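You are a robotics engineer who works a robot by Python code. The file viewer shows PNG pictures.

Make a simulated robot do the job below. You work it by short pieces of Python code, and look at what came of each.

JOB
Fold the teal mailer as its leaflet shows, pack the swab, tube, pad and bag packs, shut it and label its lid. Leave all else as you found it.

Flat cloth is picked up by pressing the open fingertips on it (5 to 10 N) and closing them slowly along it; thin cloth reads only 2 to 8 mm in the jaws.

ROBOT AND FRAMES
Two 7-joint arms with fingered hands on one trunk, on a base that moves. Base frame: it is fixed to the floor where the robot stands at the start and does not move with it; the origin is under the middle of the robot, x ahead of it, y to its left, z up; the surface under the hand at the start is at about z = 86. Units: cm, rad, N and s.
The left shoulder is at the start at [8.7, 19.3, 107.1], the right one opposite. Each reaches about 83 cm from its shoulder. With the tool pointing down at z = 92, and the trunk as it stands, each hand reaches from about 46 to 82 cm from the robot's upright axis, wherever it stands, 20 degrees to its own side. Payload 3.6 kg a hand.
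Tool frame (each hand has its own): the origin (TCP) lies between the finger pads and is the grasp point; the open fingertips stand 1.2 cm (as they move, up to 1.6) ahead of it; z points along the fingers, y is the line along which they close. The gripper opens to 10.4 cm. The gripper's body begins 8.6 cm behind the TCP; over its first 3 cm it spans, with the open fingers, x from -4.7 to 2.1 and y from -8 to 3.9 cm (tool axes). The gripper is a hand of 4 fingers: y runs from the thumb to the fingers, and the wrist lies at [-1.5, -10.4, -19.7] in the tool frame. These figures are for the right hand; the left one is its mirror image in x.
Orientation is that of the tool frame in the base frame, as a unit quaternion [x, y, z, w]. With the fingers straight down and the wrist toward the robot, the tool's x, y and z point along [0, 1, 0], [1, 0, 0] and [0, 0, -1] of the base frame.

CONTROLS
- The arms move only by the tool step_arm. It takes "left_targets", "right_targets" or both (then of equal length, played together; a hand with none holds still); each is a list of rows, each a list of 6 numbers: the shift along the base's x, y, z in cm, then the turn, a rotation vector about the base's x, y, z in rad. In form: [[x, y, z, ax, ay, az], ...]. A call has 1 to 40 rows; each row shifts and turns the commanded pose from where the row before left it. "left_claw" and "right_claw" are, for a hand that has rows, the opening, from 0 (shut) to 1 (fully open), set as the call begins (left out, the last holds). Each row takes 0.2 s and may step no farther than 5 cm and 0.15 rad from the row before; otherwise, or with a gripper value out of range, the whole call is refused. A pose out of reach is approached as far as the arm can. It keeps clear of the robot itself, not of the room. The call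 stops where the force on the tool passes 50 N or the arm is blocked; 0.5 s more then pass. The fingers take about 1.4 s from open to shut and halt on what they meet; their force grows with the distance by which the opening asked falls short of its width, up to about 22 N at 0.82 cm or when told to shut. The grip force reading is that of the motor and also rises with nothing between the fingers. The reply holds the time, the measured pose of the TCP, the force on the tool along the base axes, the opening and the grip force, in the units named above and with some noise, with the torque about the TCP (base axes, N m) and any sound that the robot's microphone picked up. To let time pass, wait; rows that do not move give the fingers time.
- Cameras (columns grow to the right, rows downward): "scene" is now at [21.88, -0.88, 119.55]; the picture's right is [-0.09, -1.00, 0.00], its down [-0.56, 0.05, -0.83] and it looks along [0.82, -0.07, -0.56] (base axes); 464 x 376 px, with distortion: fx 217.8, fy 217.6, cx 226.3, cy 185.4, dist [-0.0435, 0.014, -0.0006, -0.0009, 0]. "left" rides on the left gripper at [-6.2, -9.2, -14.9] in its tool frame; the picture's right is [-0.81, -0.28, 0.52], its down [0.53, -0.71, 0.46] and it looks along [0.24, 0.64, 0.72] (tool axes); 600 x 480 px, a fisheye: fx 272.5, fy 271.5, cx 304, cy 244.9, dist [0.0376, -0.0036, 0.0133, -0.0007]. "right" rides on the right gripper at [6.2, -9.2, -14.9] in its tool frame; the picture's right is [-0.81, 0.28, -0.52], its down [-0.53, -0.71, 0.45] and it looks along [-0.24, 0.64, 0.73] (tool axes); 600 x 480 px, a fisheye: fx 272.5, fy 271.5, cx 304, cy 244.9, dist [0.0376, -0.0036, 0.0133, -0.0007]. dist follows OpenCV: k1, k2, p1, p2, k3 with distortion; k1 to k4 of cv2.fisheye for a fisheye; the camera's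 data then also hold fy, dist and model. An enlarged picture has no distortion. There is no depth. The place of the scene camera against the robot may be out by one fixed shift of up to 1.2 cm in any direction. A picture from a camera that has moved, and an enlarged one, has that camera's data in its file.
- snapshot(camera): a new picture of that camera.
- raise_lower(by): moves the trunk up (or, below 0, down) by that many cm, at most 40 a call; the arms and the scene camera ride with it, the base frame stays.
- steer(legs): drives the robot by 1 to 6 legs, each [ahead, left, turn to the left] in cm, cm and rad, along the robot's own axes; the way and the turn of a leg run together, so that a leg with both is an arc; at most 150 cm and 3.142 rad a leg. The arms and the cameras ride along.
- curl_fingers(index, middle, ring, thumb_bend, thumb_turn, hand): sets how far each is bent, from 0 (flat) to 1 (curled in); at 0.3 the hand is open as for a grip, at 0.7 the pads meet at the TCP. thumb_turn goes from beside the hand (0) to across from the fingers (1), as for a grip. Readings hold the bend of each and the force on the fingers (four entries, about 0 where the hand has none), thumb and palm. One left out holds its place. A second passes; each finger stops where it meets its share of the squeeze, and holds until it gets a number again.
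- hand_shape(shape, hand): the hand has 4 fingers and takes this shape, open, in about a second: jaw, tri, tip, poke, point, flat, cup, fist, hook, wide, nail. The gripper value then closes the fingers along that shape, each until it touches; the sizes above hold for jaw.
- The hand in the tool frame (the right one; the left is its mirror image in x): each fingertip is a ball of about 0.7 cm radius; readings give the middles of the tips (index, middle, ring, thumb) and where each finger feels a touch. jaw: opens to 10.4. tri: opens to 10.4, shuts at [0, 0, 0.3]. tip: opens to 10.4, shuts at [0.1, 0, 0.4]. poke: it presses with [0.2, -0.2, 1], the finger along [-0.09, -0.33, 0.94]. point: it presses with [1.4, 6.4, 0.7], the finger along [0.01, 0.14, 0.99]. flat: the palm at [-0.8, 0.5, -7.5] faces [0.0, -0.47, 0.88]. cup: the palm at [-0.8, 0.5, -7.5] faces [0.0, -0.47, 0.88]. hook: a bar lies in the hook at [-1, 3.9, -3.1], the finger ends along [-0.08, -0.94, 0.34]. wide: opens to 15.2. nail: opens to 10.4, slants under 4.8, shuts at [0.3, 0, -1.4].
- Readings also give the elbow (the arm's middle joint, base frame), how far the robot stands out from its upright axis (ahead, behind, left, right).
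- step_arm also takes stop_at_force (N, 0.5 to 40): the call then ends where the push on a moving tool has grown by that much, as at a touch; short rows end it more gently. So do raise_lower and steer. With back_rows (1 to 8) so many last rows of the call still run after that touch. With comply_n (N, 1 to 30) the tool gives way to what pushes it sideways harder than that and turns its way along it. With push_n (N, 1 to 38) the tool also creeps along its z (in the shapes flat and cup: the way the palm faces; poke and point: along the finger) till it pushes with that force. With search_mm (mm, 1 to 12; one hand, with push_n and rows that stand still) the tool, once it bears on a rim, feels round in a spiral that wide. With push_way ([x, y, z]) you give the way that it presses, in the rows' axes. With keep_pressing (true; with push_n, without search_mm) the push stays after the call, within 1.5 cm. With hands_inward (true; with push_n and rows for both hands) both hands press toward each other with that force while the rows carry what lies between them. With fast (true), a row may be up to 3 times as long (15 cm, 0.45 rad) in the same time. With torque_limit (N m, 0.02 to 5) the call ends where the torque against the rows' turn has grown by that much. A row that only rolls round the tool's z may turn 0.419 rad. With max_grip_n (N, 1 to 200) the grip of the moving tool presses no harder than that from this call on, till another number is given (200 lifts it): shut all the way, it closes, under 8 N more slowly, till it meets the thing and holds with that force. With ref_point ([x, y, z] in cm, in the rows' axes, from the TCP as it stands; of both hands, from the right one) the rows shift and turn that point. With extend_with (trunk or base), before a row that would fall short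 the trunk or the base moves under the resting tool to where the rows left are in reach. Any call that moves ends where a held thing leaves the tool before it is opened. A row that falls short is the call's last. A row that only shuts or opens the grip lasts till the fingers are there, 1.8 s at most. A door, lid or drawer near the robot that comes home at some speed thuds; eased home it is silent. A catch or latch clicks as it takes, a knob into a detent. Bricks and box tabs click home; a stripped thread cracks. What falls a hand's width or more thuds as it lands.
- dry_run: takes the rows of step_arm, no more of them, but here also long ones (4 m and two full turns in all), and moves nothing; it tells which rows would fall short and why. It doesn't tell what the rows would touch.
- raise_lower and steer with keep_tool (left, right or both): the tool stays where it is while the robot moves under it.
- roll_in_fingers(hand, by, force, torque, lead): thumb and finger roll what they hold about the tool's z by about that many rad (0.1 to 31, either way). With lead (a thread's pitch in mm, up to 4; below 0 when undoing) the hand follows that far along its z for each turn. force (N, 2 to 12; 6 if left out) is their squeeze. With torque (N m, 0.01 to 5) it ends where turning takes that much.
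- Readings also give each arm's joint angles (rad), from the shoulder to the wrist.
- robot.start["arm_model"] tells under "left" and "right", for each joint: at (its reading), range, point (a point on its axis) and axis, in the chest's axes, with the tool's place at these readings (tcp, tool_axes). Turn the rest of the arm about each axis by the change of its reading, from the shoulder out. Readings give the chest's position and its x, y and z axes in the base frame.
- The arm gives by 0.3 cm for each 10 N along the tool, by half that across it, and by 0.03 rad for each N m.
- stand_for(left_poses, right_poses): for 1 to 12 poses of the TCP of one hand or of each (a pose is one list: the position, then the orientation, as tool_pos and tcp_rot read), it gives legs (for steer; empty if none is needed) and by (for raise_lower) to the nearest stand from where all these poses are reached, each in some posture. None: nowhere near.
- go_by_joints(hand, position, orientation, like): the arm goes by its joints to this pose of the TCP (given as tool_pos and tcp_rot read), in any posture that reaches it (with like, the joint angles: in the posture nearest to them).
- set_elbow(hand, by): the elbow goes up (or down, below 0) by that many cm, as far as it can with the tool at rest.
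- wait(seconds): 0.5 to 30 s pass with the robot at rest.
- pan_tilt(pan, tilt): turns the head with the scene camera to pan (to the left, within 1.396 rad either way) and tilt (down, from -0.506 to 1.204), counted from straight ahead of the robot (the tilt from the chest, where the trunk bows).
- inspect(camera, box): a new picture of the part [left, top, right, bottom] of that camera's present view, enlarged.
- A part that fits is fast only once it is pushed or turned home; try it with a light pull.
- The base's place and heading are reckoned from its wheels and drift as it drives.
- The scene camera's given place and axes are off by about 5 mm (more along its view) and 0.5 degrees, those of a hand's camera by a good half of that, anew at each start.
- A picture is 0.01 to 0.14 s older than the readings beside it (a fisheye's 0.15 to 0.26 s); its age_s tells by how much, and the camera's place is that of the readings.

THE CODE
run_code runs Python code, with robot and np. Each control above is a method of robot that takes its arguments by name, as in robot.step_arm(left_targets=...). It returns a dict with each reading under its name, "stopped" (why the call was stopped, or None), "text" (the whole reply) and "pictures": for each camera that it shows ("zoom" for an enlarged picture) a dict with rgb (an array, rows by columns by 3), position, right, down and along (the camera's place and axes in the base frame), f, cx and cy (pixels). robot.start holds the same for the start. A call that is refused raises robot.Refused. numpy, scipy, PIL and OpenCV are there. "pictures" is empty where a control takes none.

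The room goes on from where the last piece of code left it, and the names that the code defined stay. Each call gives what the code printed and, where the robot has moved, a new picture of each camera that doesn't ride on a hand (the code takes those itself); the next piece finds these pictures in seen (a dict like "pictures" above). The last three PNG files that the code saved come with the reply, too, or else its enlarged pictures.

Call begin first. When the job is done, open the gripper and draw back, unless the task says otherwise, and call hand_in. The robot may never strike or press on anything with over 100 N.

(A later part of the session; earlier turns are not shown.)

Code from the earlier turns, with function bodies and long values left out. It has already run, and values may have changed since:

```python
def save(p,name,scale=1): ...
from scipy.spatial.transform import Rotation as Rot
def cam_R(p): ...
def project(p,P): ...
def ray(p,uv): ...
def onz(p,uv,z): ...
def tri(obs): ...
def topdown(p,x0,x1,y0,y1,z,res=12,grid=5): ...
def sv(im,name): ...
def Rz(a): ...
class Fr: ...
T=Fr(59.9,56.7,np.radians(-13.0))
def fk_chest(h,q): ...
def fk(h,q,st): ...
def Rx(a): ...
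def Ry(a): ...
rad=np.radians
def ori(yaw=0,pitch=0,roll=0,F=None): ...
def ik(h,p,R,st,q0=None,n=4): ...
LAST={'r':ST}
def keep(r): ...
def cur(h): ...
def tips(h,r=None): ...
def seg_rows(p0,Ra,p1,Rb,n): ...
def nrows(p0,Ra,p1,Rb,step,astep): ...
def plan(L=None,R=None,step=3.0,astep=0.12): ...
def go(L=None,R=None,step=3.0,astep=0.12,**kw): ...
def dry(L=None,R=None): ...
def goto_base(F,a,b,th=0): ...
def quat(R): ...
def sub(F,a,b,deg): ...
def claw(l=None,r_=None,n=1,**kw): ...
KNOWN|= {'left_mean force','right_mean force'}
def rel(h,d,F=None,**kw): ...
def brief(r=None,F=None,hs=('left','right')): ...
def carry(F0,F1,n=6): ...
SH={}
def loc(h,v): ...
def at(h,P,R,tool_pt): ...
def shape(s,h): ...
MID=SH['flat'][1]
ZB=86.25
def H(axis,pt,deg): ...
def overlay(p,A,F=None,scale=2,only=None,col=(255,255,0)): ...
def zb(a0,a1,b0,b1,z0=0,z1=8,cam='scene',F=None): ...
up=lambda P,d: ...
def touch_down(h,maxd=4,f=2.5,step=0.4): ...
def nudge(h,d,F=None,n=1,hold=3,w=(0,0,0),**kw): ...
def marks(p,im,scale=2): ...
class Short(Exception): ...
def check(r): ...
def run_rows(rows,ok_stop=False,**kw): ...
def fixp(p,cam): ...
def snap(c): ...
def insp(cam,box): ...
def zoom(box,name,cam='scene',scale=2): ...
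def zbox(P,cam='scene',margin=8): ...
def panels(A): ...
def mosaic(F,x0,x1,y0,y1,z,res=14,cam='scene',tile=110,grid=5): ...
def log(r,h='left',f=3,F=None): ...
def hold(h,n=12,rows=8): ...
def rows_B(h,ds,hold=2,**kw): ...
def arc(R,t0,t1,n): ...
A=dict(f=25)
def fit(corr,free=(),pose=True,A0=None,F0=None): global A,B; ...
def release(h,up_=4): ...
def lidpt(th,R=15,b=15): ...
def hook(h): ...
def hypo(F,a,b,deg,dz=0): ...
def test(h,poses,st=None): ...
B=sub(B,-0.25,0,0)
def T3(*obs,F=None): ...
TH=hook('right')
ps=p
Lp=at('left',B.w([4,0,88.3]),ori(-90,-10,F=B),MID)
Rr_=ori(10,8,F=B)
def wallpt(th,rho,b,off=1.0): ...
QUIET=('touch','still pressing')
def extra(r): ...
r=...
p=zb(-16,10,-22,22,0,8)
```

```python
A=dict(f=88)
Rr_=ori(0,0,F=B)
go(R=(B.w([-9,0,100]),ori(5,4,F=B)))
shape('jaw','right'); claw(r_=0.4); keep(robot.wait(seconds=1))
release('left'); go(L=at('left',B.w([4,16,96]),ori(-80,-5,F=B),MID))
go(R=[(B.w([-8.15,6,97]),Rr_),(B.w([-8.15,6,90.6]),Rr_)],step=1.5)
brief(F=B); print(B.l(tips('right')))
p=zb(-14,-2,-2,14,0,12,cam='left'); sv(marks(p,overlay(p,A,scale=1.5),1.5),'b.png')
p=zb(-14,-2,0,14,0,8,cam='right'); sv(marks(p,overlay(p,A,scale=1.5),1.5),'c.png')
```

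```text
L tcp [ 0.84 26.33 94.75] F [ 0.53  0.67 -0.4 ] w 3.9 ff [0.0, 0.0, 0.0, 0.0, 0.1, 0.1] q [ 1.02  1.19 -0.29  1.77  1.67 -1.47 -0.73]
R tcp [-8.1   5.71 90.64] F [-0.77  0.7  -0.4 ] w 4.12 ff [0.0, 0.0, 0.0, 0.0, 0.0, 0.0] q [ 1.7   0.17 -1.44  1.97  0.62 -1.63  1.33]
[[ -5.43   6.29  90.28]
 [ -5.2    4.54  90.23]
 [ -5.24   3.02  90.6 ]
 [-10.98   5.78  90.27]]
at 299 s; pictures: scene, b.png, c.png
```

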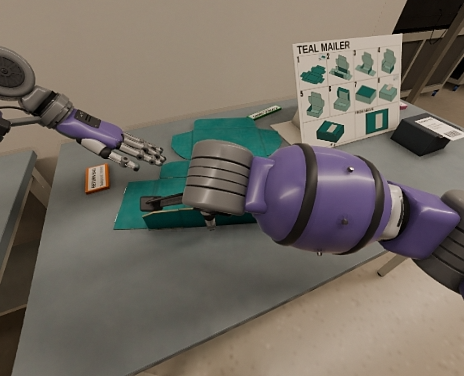

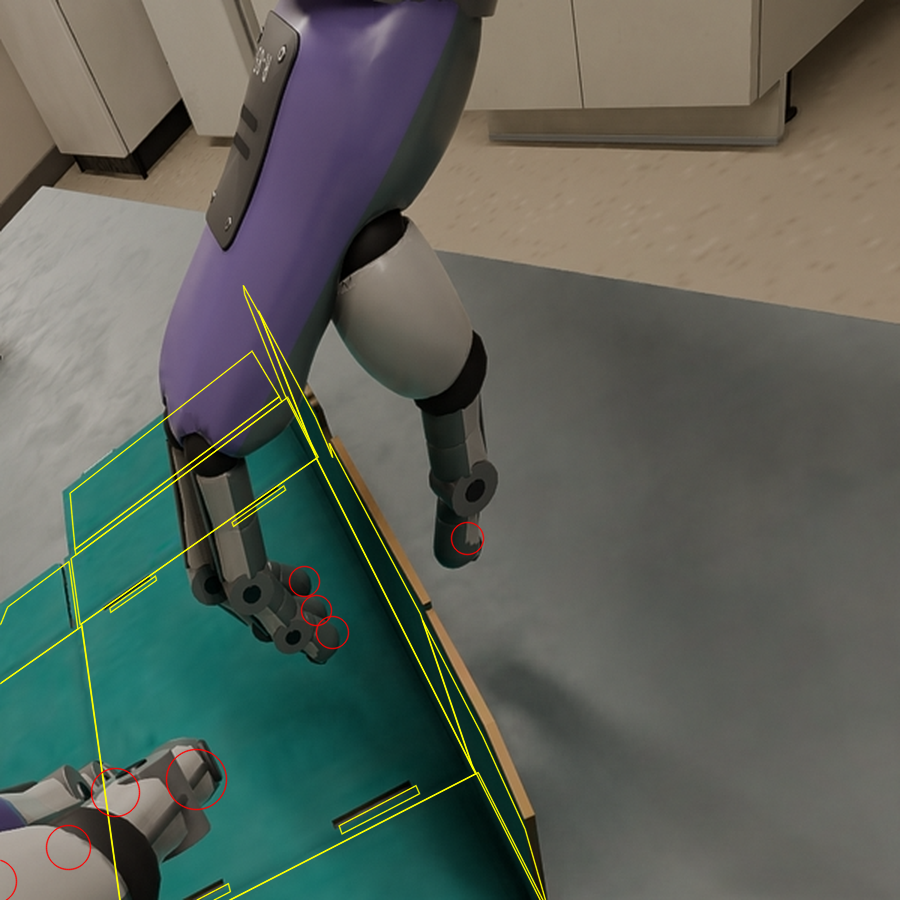

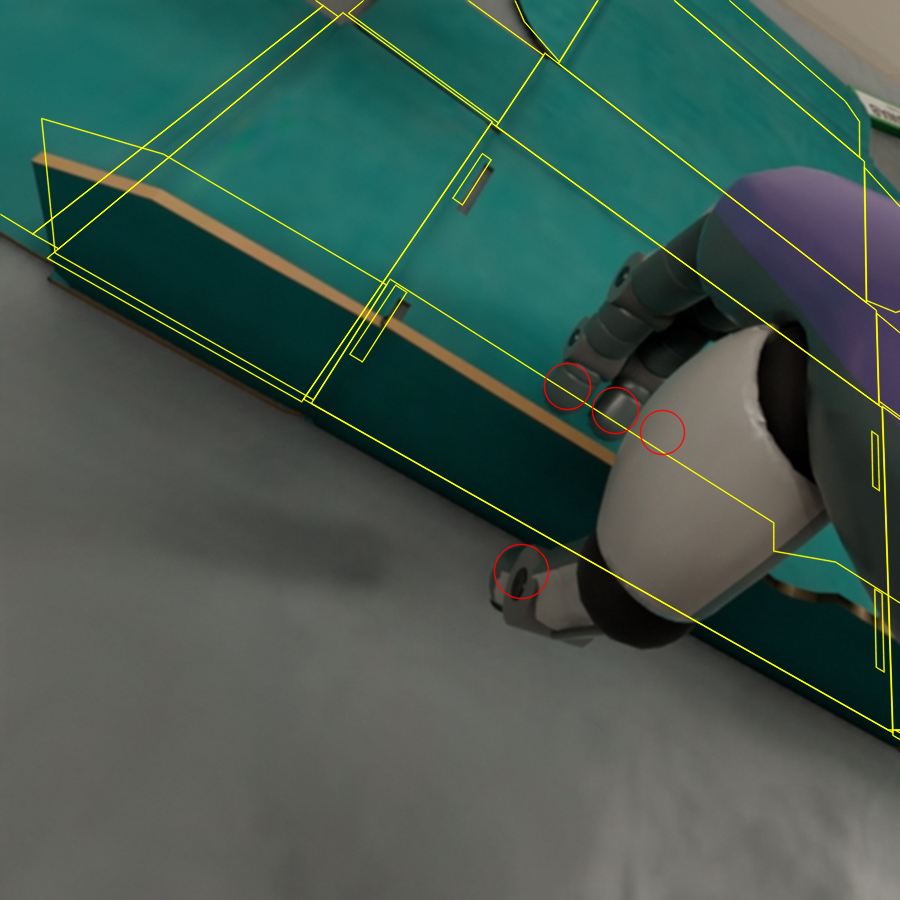

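```python
nudge('right',[-0.2,0,0],F=B,hold=0)
r=claw(r_=0,max_grip_n=18); r=keep(robot.wait(seconds=1)); brief(F=B); print(r['right_gripper_force'])
nudge('right',[0,0,0.6],hold=1)
x,y,hd=LAST['r']['robot x, y, heading']; rb=B.l([x,y,0]); rh=hd-B.th; print(rb,np.degrees(rh))
Bt=sub(T,17,-38,-10)
Fo=Fr(x,y,hd)
tg=Bt.w(rb); d=Rz(-hd)@(tg-np.array([x,y,0])); dth=Bt.th+rh-hd; print(d,dth)
r=keep(robot.steer(legs=[[float(d[0]),float(d[1]),0],[0,0,float(dth)]])); print(r['stopped']); extra(r)
x,y,hd=r['robot x, y, heading']; Fn=Fr(x,y,hd); o=Fn.w(Fo.l(B.o)); B=Fr(o[0],o[1],B.th+hd-Fo.th)
nudge('right',[0,0,-0.6],hold=2); brief(F=B)
p=zb(-16,38,-29,29,0,4); sv(marks(p,overlay(p,A)),'a.png'); ps=p
```

```text
L tcp [ 0.84 26.34 94.75] F [-0.2   0.09 -0.24] w 3.9 ff [0.0, 0.1, 0.0, 0.1, 0.1, 0.0] q [ 1.02  1.19 -0.29  1.77  1.67 -1.47 -0.73]
R tcp [-8.16  5.81 90.59] F [-0.25  0.29  0.13] w 0.0 ff [10.6, 2.9, 3.4, 0.0, 16.8, 0.0] q [ 1.7   0.17 -1.44  1.97  0.61 -1.63  1.33]
18.0
[-53.47   8.84   0.  ] -18.624596290674276
[-7.99 -6.95  0.  ] 0.14051374491431523
None
L tcp [ 0.85 26.51 94.81] F [-0.05  0.1   0.25] w 3.9 ff [0.1, 0.0, 0.0, 0.0, 0.0, 0.0] q [ 1.02  1.19 -0.29  1.77  1.67 -1.47 -0.73]
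R tcp [-8.21  5.9  90.54] F [-0.21 -0.36 -0.15] w 0.0 ff [12.3, 1.9, 1.1, 0.0, 15.3, 0.0] q [ 1.69  0.17 -1.44  1.97  0.61 -1.64  1.33]
at 306 s; pictures: scene, a.png
```

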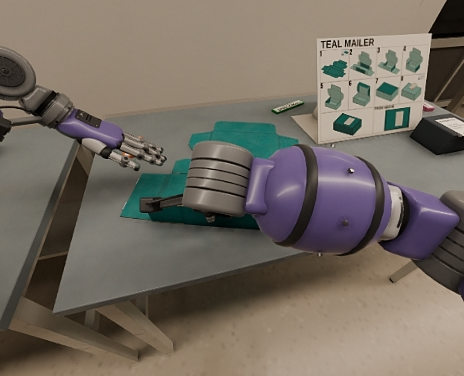

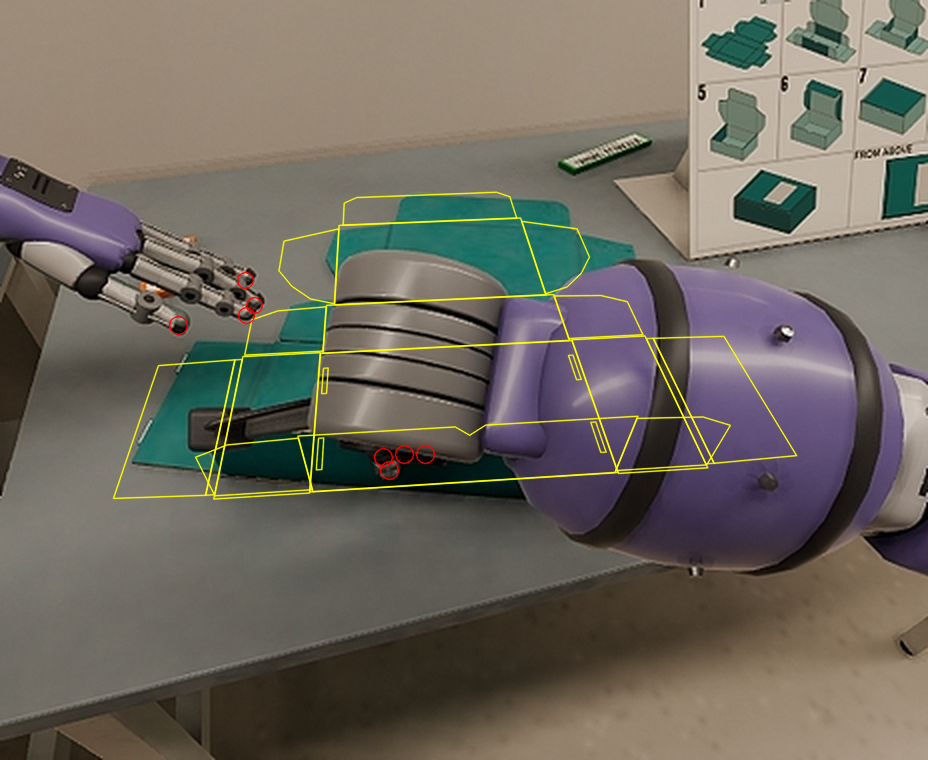

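```python
p_,R_=cur('right')
go(R=(p_,Rz(rad(14))@R_),astep=0.04); brief(F=B)
p_,R_=cur('right')
go(R=(p_,Rz(rad(-6))@R_),astep=0.04)
go(L=at('left',B.w([14,24,95]),ori(-75,10,F=B),MID)); brief(F=B)
p=zb(-16,38,-29,29,0,4); sv(marks(p,overlay(p,A)),'a.png'); ps=p
p=zb(-10,38,-15,29,0,4,cam='right'); sv(marks(p,overlay(p,A,scale=1.5),1.5),'c.png'); pr=p
```

```text
L tcp [ 0.86 26.53 94.8 ] F [0.01 0.22 0.  ] w 3.9 ff [0.0, 0.0, 0.0, 0.1, 0.1, 0.0] q [ 1.02  1.19 -0.29  1.77  1.67 -1.47 -0.73]
R tcp [-8.21  5.79 90.61] F [-0.66 -0.5   0.2 ] w 0.0 ff [13.5, 1.7, 0.6, 0.1, 15.6, 0.0] q [ 1.7   0.25 -1.43  1.99  0.69 -1.45  1.1 ]
L tcp [10.33 33.67 91.39] F [ 0.42  0.29 -0.6 ] w 3.9 ff [0.0, 0.0, 0.0, 0.0, 0.0, 0.1] q [ 1.14  1.03 -0.24  1.11  1.75 -1.49 -1.21]
R tcp [-8.13  5.85 90.48] F [-0.21  0.24 -0.1 ] w 0.0 ff [11.5, 2.1, 3.0, 0.1, 16.4, 0.1] q [ 1.69  0.22 -1.43  1.99  0.65 -1.54  1.2 ]
at 310 s; pictures: scene, a.png, c.png
```

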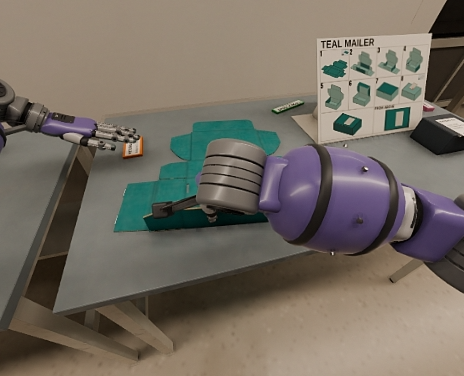

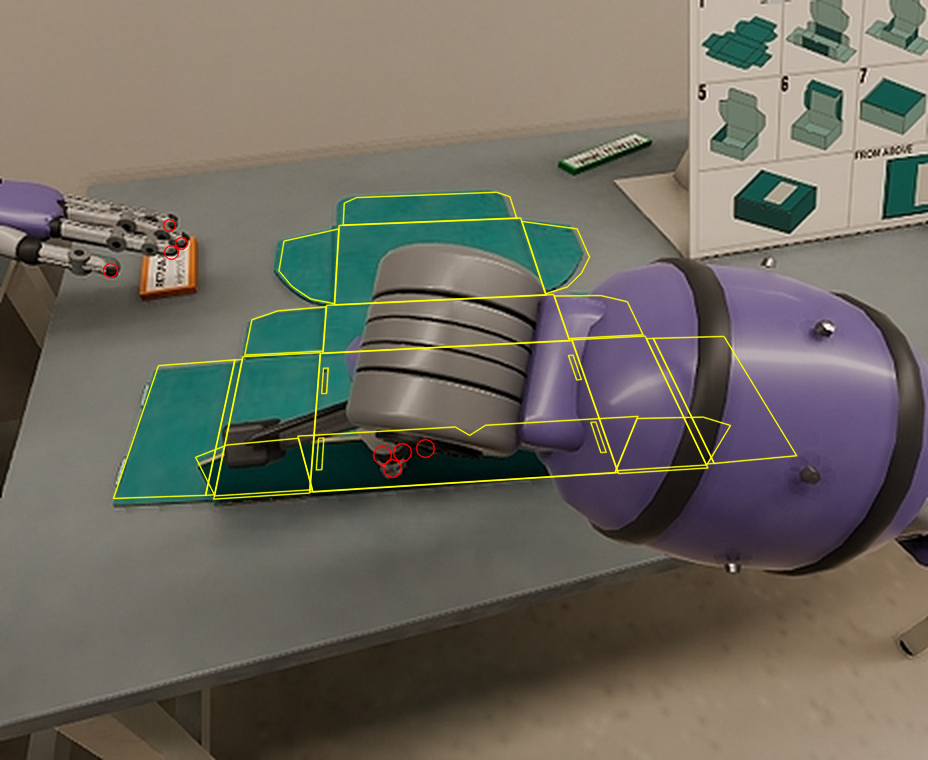

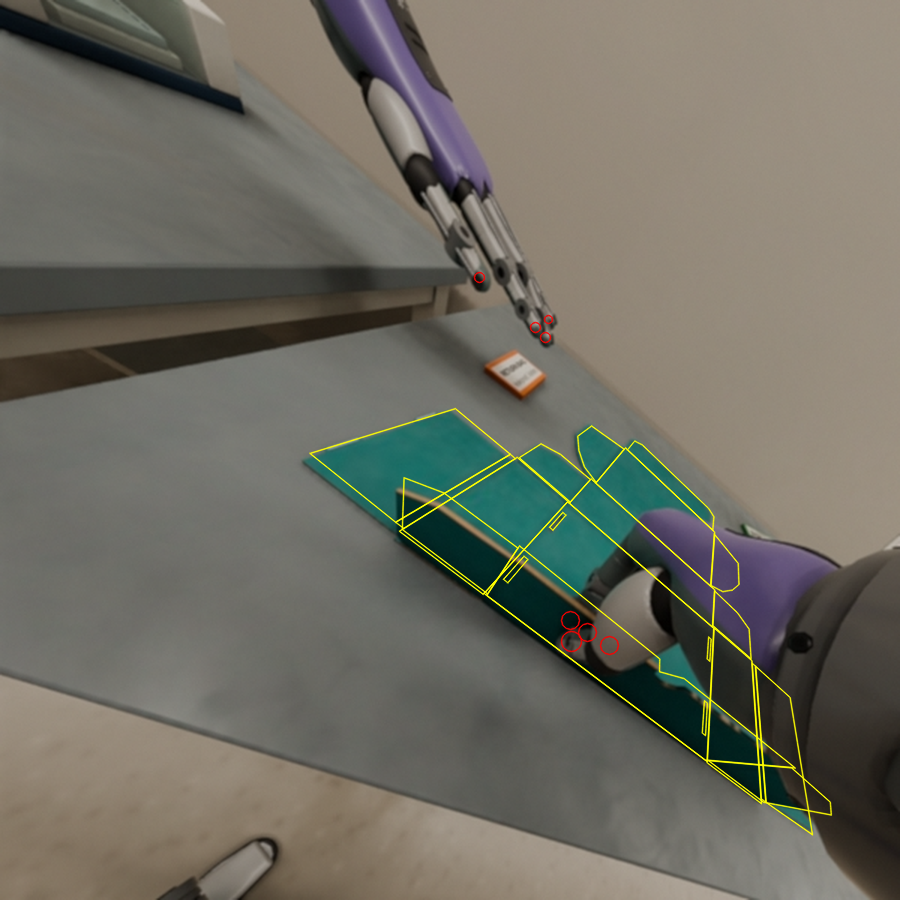

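```python
B=sub(B,-0.3,0.1,0.5)
shape('flat','left')
def turn_about(P,pt,axis,deg,frac=1.0):
    Rr=Rot.from_rotvec(np.array(axis,float)*rad(deg)).as_matrix(); Rf=Rot.from_rotvec(np.array(axis,float)*rad(deg*frac)).as_matrix()
    return (pt+Rr@(P[0]-pt),Rf@P[1])
PR0=cur('right'); piv=B.w([37.2,0,ZB-0.25]); bax=B.R[:,1]
go(R=[turn_about(PR0,piv,bax,t,0.7) for t in (4,8,12)],step=1.2); brief(F=B)
Rl_=ori(-75,10,F=B)
go(L=[at('left',B.w([24.5,21,92]),Rl_,MID),at('left',B.w([24.5,20.7,87.1]),Rl_,MID)],step=1.5); log(LAST['r'],'left',1)
ps=zb(8,32,10,30,0,5); sv(marks(ps,overlay(ps,A)),'a.png')
pr=zb(15,32,10,24,0,4,cam='right'); sv(marks(pr,overlay(pr,A,scale=1.5),1.5),'b.png')
```

```text
L tcp [10.91 33.46 91.39] F [ 0.05  0.67 -0.2 ] w 0.0 ff [0.0, 0.0, 0.0, 0.0, 0.0, 0.0] q [ 1.14  1.04 -0.24  1.12  1.75 -1.48 -1.21]
R tcp [-6.02  5.98 99.71] F [ 0.11  0.26 -2.  ] w 0.0 ff [11.6, 1.1, 3.4, 0.0, 15.7, 0.1] q [ 1.88  0.13 -1.24  1.81  1.   -1.66  1.07]
  >> left hand out of reach, approached as far as the arm can : row 7 (row 7: the arm is stretched; short by 1.4 cm and 0.0 rad)
Traceback (most recent call last):
  File "code62", line 10, in <module>
    go(L=[at('left',B.w([24.5,21,92]),Rl_,MID),at('left',B.w([24.5,20.7,87.1]),Rl_,MID)],step=1.5); log(LAST['r'],'left',1)
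    ~~^^^^^^^^^^^^^^^^^^^^^^^^^^^^^^^^^^^^^^^^^^^^^^^^^^^^^^^^^^^^^^^^^^^^^^^^^^^^^^^^^^^^^^^^^^^^
  File "code14", line 45, in go
    return run_rows(plan(L,R,step,astep),**kw)
  File "code29", line 15, in run_rows
    check(r)
    ~~~~~^^^
  File "code29", line 6, in check
    print('  >>',k,':',r[k]); raise Short(k)
                              ^^^^^^^^^^^^^^
Short: left hand out of reach, approached as far as the arm can
at 315 s; pictures: scene
```

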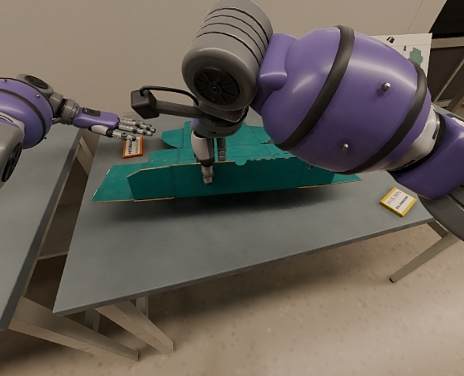

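```python
def goto_keep(F,a,b,deg,keep_tool):
    x,y,hd=LAST['r']['robot x, y, heading']; tgt=F.w([a,b,0]); d=Rz(-hd)@(tgt-np.array([x,y,0])); dth=F.th+rad(deg)-hd
    legs=[[float(d[0]),float(d[1]),0]]+([[0,0,float(dth)]] if abs(dth)>0.01 else [])
    r=keep(robot.steer(legs=legs,keep_tool=keep_tool)); extra(r)
    x,y,hd=r['robot x, y, heading']; print('base at',F.l([x,y,0])[:2],np.degrees(hd-F.th),r['stopped']); return r
st=hypo(B,-48.5,12,-24); test('right',[cur('right'),PR0],st); test('left',[at('left',B.w([24.5,20.7,87.1]),Rl_,MID)],st)
goto_keep(B,-48.5,12,-24,'both'); brief(F=B)
go(L=[at('left',B.w([24.5,21,91]),Rl_,MID)]);go(L=[at('left',B.w([24.5,20.7,87.1]),Rl_,MID)],step=1.0); log(LAST['r'],'left',1)
ps=zb(8,32,10,30,0,5); sv(marks(ps,overlay(ps,A)),'a.png')
pr=zb(15,32,10,24,0,4,cam='right'); sv(marks(pr,overlay(pr,A,scale=1.5),1.5),'b.png')
pl=zb(10,32,10,24,0,5,cam='left'); sv(marks(pl,overlay(pl,A,scale=1.5),1.5),'c.png')
```

```text
right [-6.04  6.01 99.71] ok 0.55 [ 2.11  0.2  -1.47  1.96  1.19 -1.45  1.23]
right [-7.78  5.82 90.48] ok 0.38 [ 1.91  0.25 -1.65  2.13  0.74 -1.42  1.4 ]
left [20.78 30.18 83.26] ok 0.65 [ 1.21  0.9  -0.33  0.82  1.68 -1.36 -1.38]
base at [-48.31  12.02] -24.10932910831243 None
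L tcp [18.34 31.05 88.71] F [ 0.97 -0.79 -0.7 ] w 0.0 ff [0.1, 0.0, 0.0, 0.0, 0.0, 0.0] q [ 1.07  1.01 -0.2   1.1   1.71 -1.41 -1.2 ]
R tcp [-6.    6.02 99.72] F [-0.62 -0.58 -1.3 ] w 0.0 ff [10.5, 1.3, 2.8, 0.1, 14.7, 0.0] q [ 1.85  0.14 -1.23  1.96  1.02 -1.71  1.1 ]
tip [24.18 20.65 87.02] F [0.41 0.06 0.4 ] ff [0.0, 0.1, 0.1, 0.1, 0.1, 0.0] touch None other [10.5, 1.9, 2.6, 0.0, 14.8, 0.0]
at 320 s; pictures: scene, a.png, b.png, c.png
```

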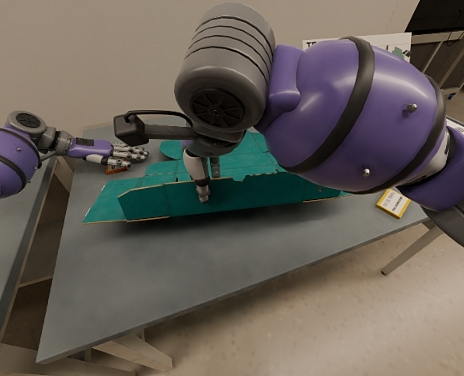

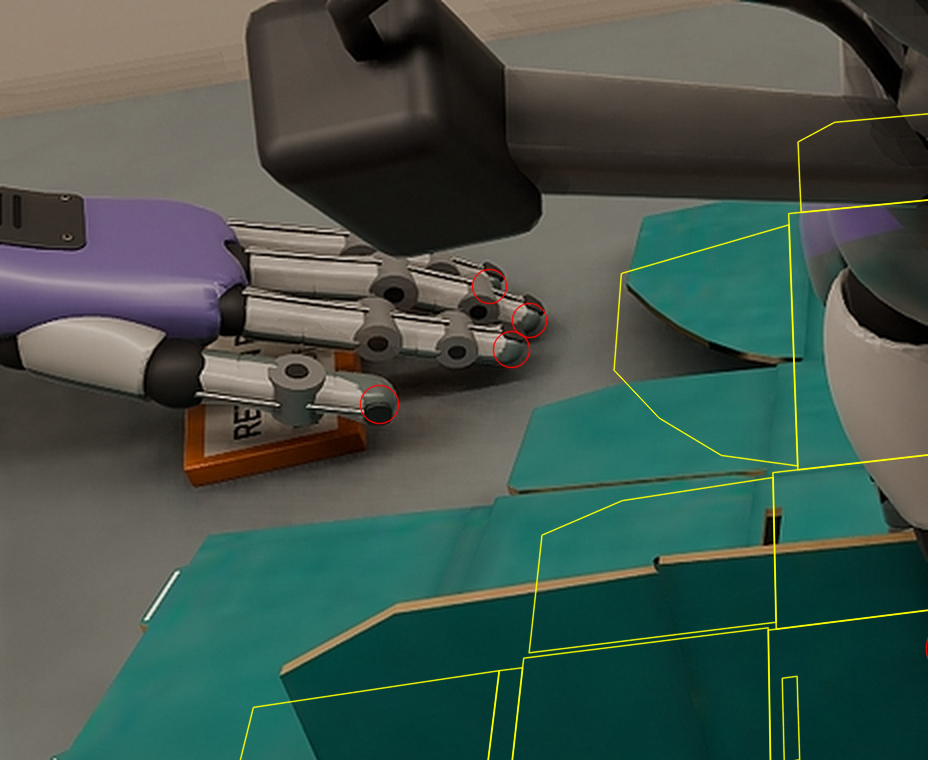

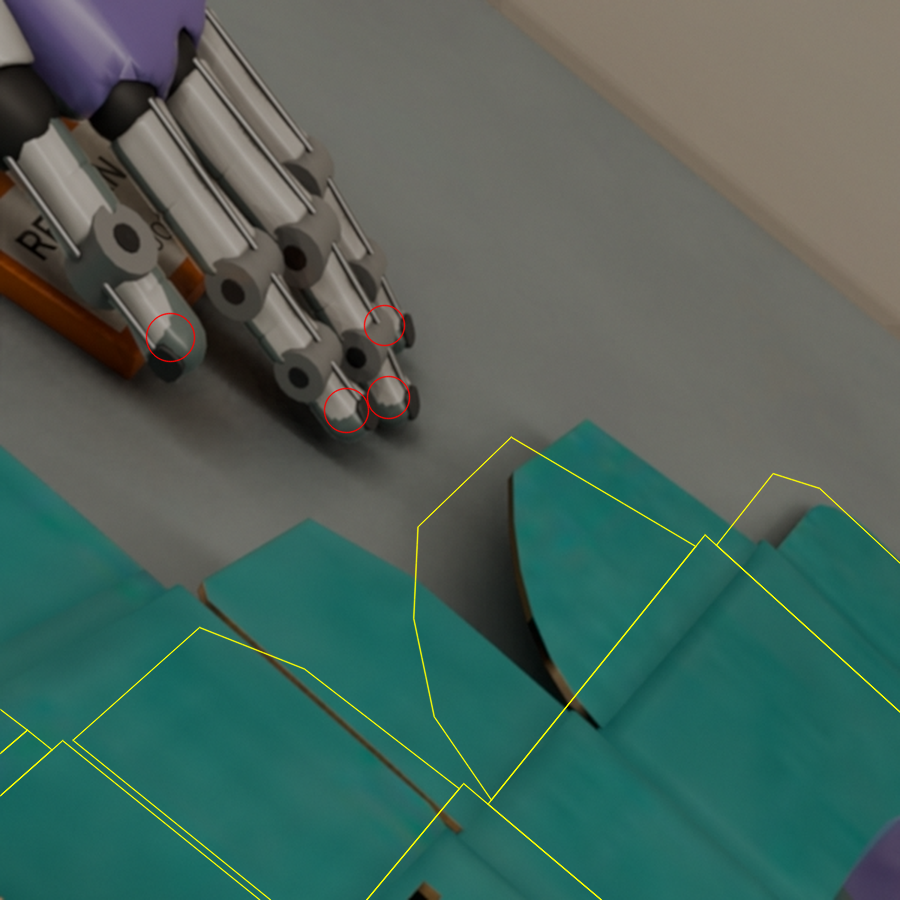

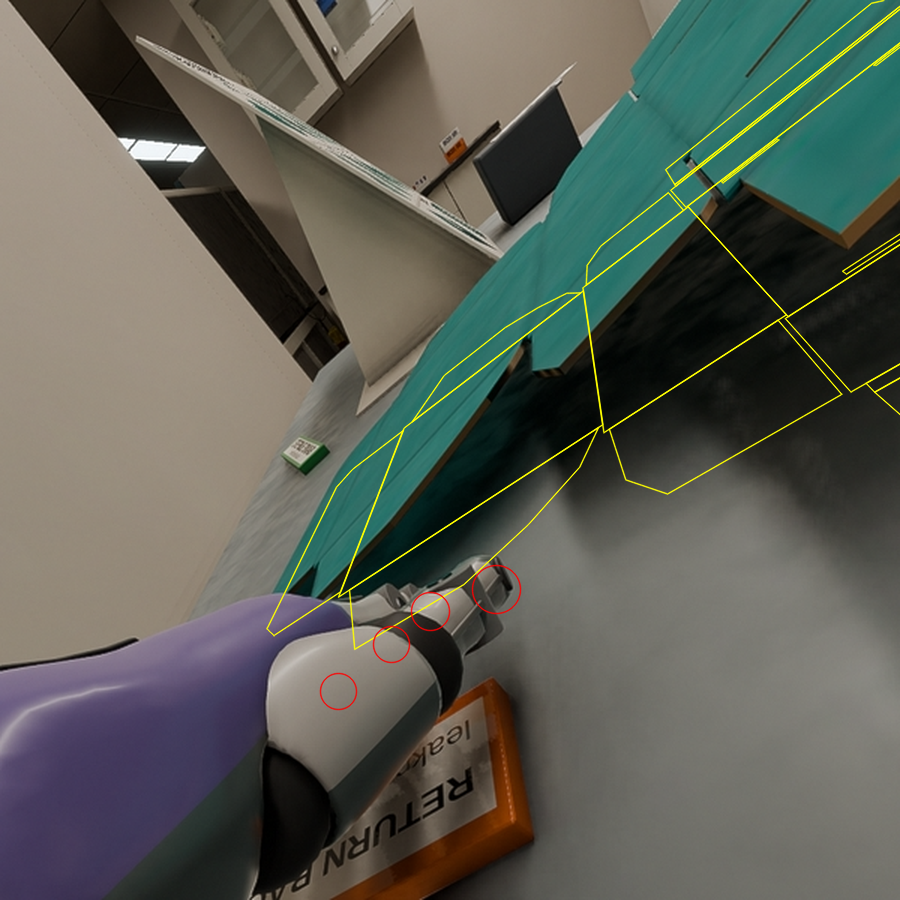

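```python
T3((ps,2,(627,283)),(pr,1.5,(512,473))); T3((ps,2,(644,215)),(pr,1.5,(587,420)))
r=go(L=at('left',B.w([24.6,17.5,86.9]),Rl_,MID),step=0.8); log(r,'left',1)
r=go(L=at('left',B.w([24.8,13.3,87.0]),Rl_,MID),step=0.8); log(r,'left',1)
Rl2=ori(-80,20,F=B)
r=go(L=at('left',B.w([24.8,13.0,90.0]),Rl2,MID),step=0.6,astep=0.04); log(r,'left',1)
ps=zb(8,32,10,30,0,7); sv(marks(ps,overlay(ps,A)),'b.png')
p_,R_=cur('right')
go(R=[turn_about(PR0,piv,bax,t,0.7) for t in (8,4,0.3)],step=1.0); brief(F=B)
ps=zb(-8,38,-20,30,0,7); sv(marks(ps,overlay(ps,A)),'a.png')
pr=zb(-8,32,5,24,0,4,cam='right'); sv(marks(pr,overlay(pr,A,scale=1.5),1.5),'c.png')
```

```text
[16.91 15.49 93.3 ] [0.03, 0.03]
[21.42 15.24 92.69] [0.1, 0.1]
tip [24.5  17.56 86.76] F [-0.79 -0.97 -0.9 ] ff [0.1, 0.0, 0.0, 0.0, 0.0, 0.1] touch None other [10.5, 1.8, 2.6, 0.0, 14.8, 0.0]
tip [24.76 13.27 86.99] F [ 0.38 -0.39  0.  ] ff [0.0, 0.3, 0.1, 0.0, 0.0, 0.0] touch [[0.96, 9.41, -4.13]] other [11.9, 1.3, 1.4, 0.1, 14.7, 0.0]
tip [24.64 13.09 89.92] F [-0.67  1.35 -0.8 ] ff [0.0, 0.7, 0.0, 0.0, 0.0, 0.1] touch [[1.0, 8.01, -5.63]] other [16.5, 0.6, 0.1, 0.0, 17.2, 0.0]
L tcp [21.98 21.98 84.55] F [-0.81  0.64 -1.1 ] w 0.0 ff [0.1, 0.7, 0.1, 0.0, 0.0, 0.0] q [ 1.29  0.73 -0.24  0.71  1.66 -1.4  -1.47]
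R tcp [-7.85  5.58 90.81] F [-0.32 -1.32  1.2 ] w 0.0 ff [14.8, 1.5, 0.7, 0.0, 16.6, 0.1] q [ 1.72  0.25 -1.48  2.13  0.67 -1.55  1.24]
at 328 s; pictures: scene, b.png, a.png, c.png
```

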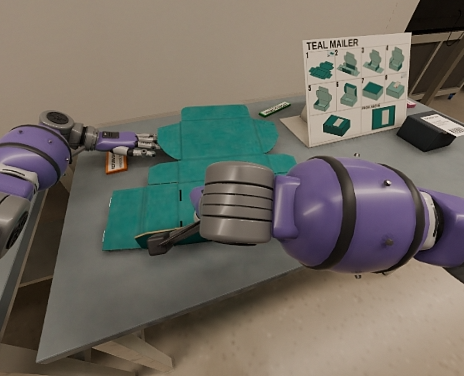

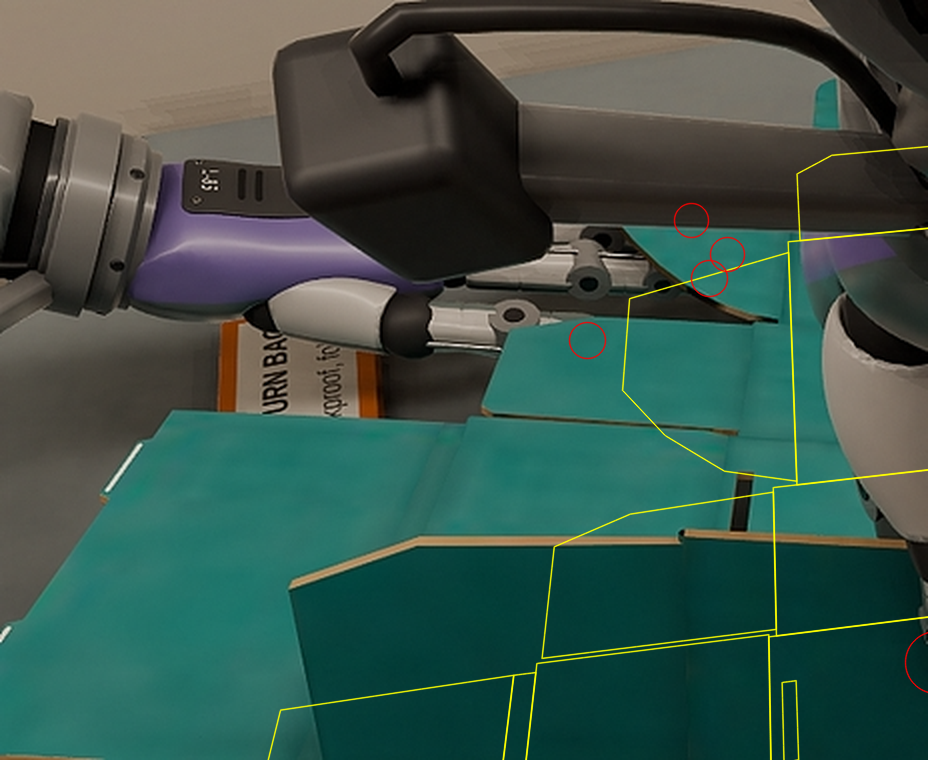

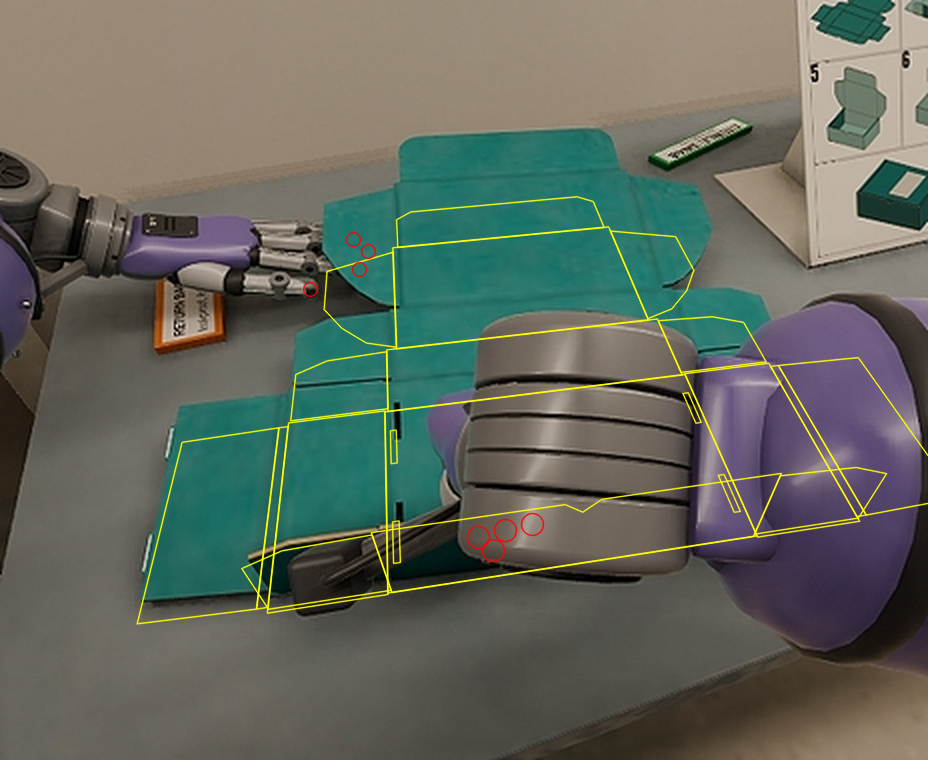

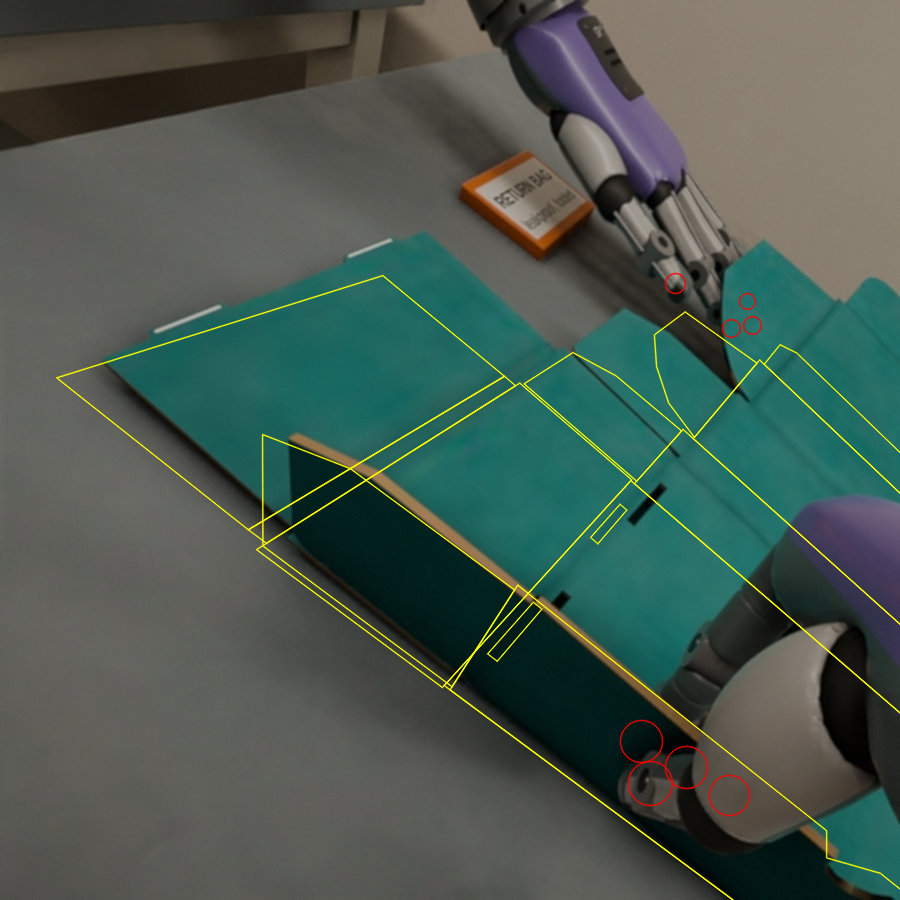

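```python
Rl2=ori(-80,26,F=B)
r=go(L=at('left',B.w([24.6,13.0,91.0]),Rl2,MID),step=0.6,astep=0.04); log(r,'left',1)
claw(r_=0.35); keep(robot.wait(seconds=1)); log(LAST['r'],'left',1)
nudge('right',[0,0,9],n=4,hold=0)
go(R=(B.w([-8,-6,100]),ori(45,0,F=B)))
shape('flat','right')
ps=zb(-10,38,-29,30,0,7); sv(marks(ps,overlay(ps,A)),'a.png')
test('right',[at('right',B.w([0.5,6,z]),ori(75,-10,F=B),MID) for z in (96,87)])
```

```text
tip [24.54 13.11 90.55] F [ 0.7  0.4 -0.3] ff [0.8, 0.0, 0.0, 0.0, 0.0, 0.0] touch [[-1.19, 7.56, -4.68]] other [14.4, 1.2, 0.5, 0.0, 16.6, 0.0]
tip [24.68 13.1  90.6 ] F [-0.4   0.1  -0.38] ff [0.5, 0.0, 0.0, 0.0, 0.1, 0.0] touch [[-1.23, 8.25, -5.04]] other [0.0, 0.1, 0.0, 0.0, 0.0, 0.1]
right [-3.4  -4.16 95.86] ok 0.64 [ 1.88  0.38 -1.31  1.6   1.64 -1.36 -0.55]
right [-3.4  -4.16 86.86] ok 0.76 [ 1.72  0.37 -1.37  1.56  1.52 -1.25 -0.62]
at 336 s; pictures: scene, a.png
```

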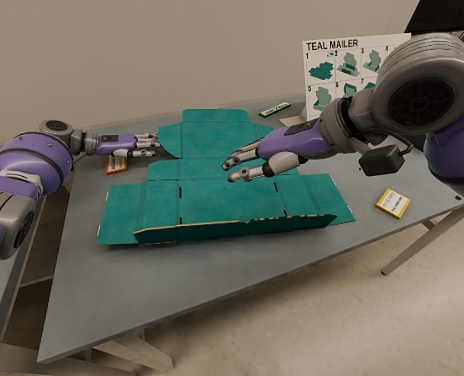

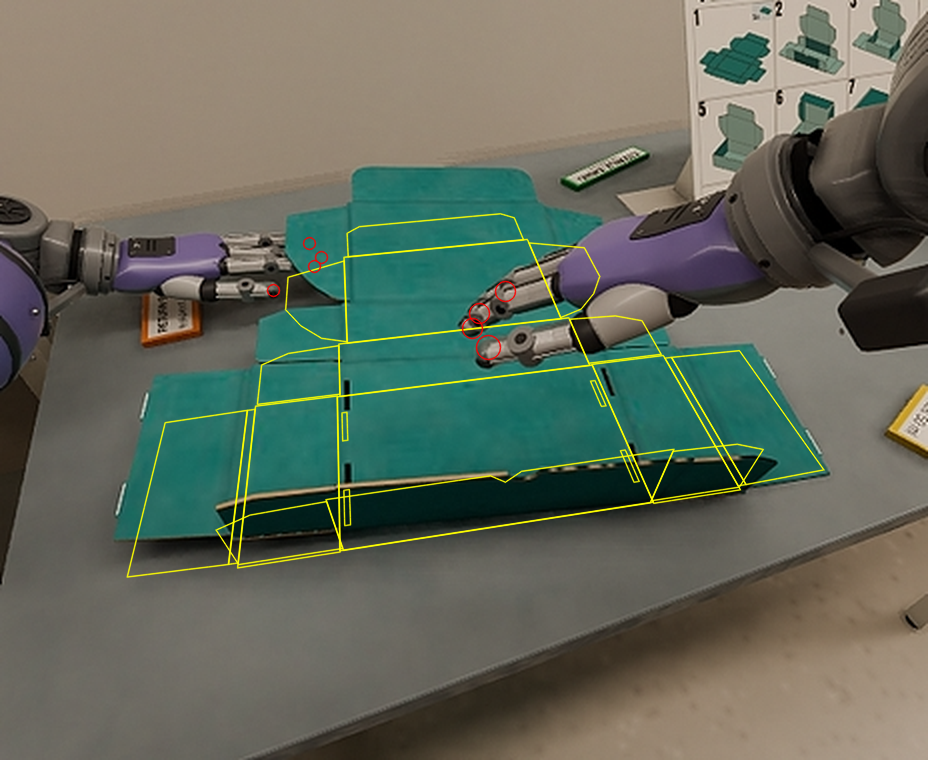

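```python
Rp=at('right',B.w([1.5,6,90.5]),ori(85,-10,F=B),MID)
keep(robot.curl_fingers(hand='right',index=0.04,ring=0.05,middle=0.0))
go(R=[up(Rp,7),Rp])
r=go(R=up(Rp,-3.3),step=0.5); log(r,'right',1)
hold('right',15,rows=10); print(B.l(tips('right'))); log(LAST['r'],'left',1)
ps=zb(-10,38,-29,30,0,7); sv(marks(ps,overlay(ps,dict(f=88,k=15))),'a.png')
pl=zb(-10,32,-12,24,0,7,cam='left'); sv(marks(pl,overlay(pl,dict(f=88,k=15),scale=1.5),1.5),'c.png')
```

```text
tip [ 1.49  6.01 87.65] F [ 0.63 -1.26  3.7 ] ff [0.0, 1.5, 2.3, 0.0, 0.0, 0.0] touch [[-1.06, 10.72, -1.42], [-3.37, 9.33, -1.36]] other [1.9, 0.0, 0.0, 0.0, 0.0, 0.0]
hold right [3.6, 6.6, 3.1, 0.0, 0.0, 0.1] [-2.4, -2.3, 13.5]
[[-0.59  4.96 86.86]
 [ 1.63  6.24 86.76]
 [ 3.59  4.47 86.77]
 [-3.99  2.06 89.97]]
tip [24.55 12.9  90.42] F [ 0.14  0.6  -1.99] ff [2.2, 0.1, 0.0, 0.0, 0.0, 0.0] touch [[-1.5, 9.0, -4.26]] other [3.6, 6.6, 3.1, 0.0, 0.0, 0.1]
at 343 s; pictures: scene, a.png, c.png
```

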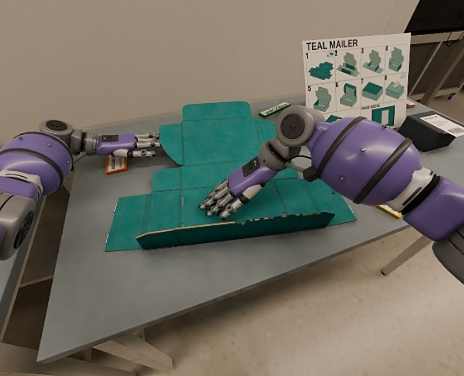

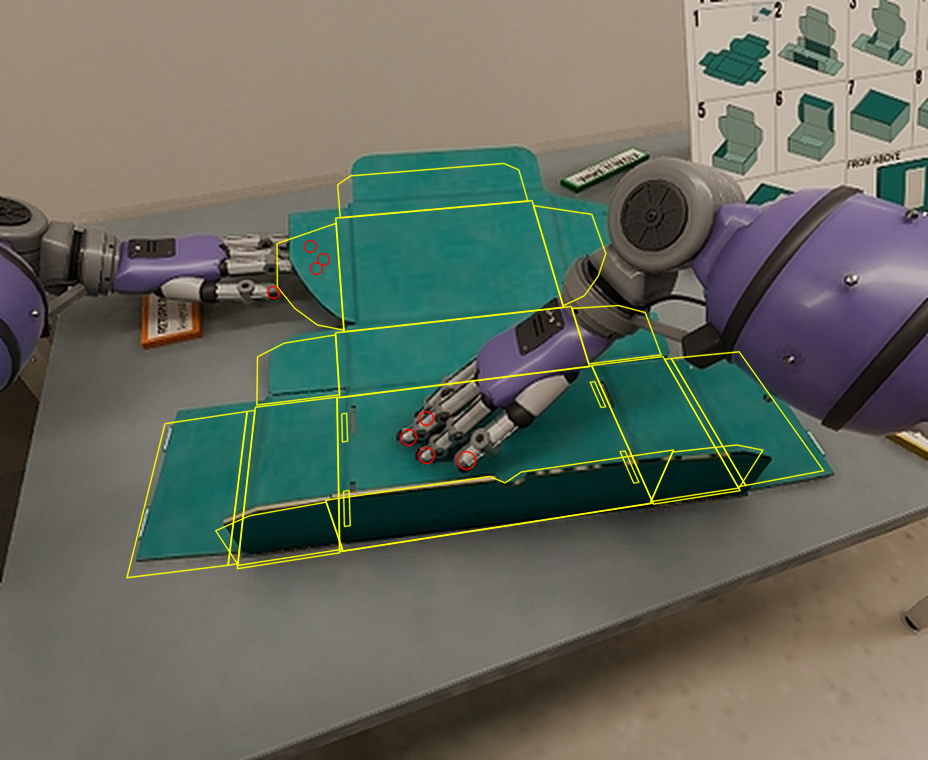

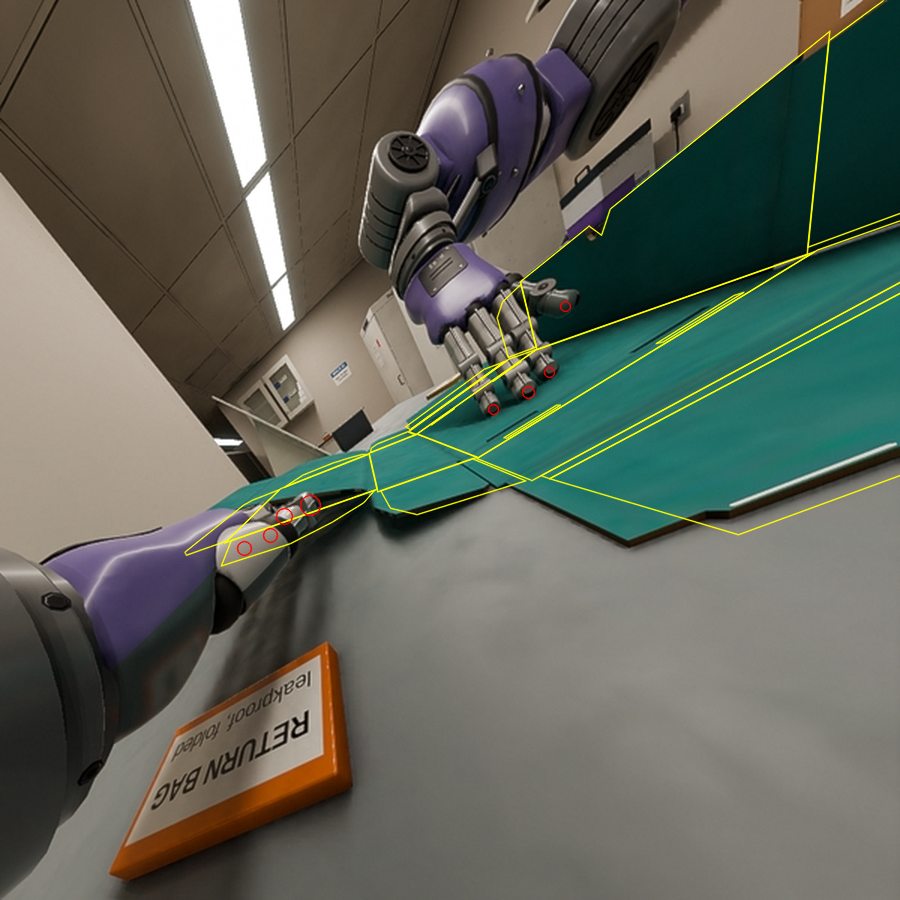

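```python
B=sub(B,0.45,-0.55,-1.2)
IDX=SH['flat'][0]
def lidpt(th,R=15,b=15): return B.w([7.9+R*np.cos(rad(th)),b,ZB+R*np.sin(rad(th))])
t0=B.l(tips('left'))[0]; print(t0,np.hypot(t0[0]-7.9,t0[2]-ZB),np.degrees(np.arctan2(t0[2]-ZB,t0[0]-7.9)))
for ph,R_,yw,pt in [(25,15.3,-82,24),(40,15.6,-85,22),(55,15.8,-88,20)]:
    r=go(L=at('left',lidpt(ph,R_,12.8),ori(yw,pt,F=B),IDX),step=1.0,astep=0.05); log(r,'left',0)
ps=zb(-10,30,-22,30,0,25); sv(marks(ps,overlay(ps,dict(f=88,k=52,lid=12))),'a.png')
pl=zb(0,26,-12,24,0,22,cam='left'); sv(marks(pl,overlay(pl,dict(f=88,k=52,lid=12),scale=1.5),1.5),'c.png')
```

```text
[21.31 14.52 91.03] 14.234526961243022 19.61081960065097
tip [22.02 13.04 92.71] F [ 2.03  1.11 -1.8 ] ff [2.5, 0.1, 0.0, 0.1, 0.0, 0.0] touch [[-1.51, 8.97, -4.13]] other [0.3, 0.4, 11.4, 0.0, 0.1, 0.0]
tip [19.95 12.82 96.13] F [ 1.51  1.54 -2.8 ] ff [2.3, 0.0, 0.0, 0.0, 1.0, 0.0] touch [[-1.63, 8.92, -4.11], [-4.02, 6.07, -4.56]] other [0.1, 7.2, 7.1, 0.0, 0.1, 0.0]
tip [17.02 12.91 99.07] F [ 0.43  0.52 -2.4 ] ff [2.8, 0.1, 0.1, 0.1, 1.2, 0.1] touch [[-1.85, 8.84, -3.99], [-3.41, 5.91, -4.41]] other [0.0, 7.6, 6.4, 0.0, 0.1, 0.0]
at 348 s; pictures: scene, a.png, c.png
```

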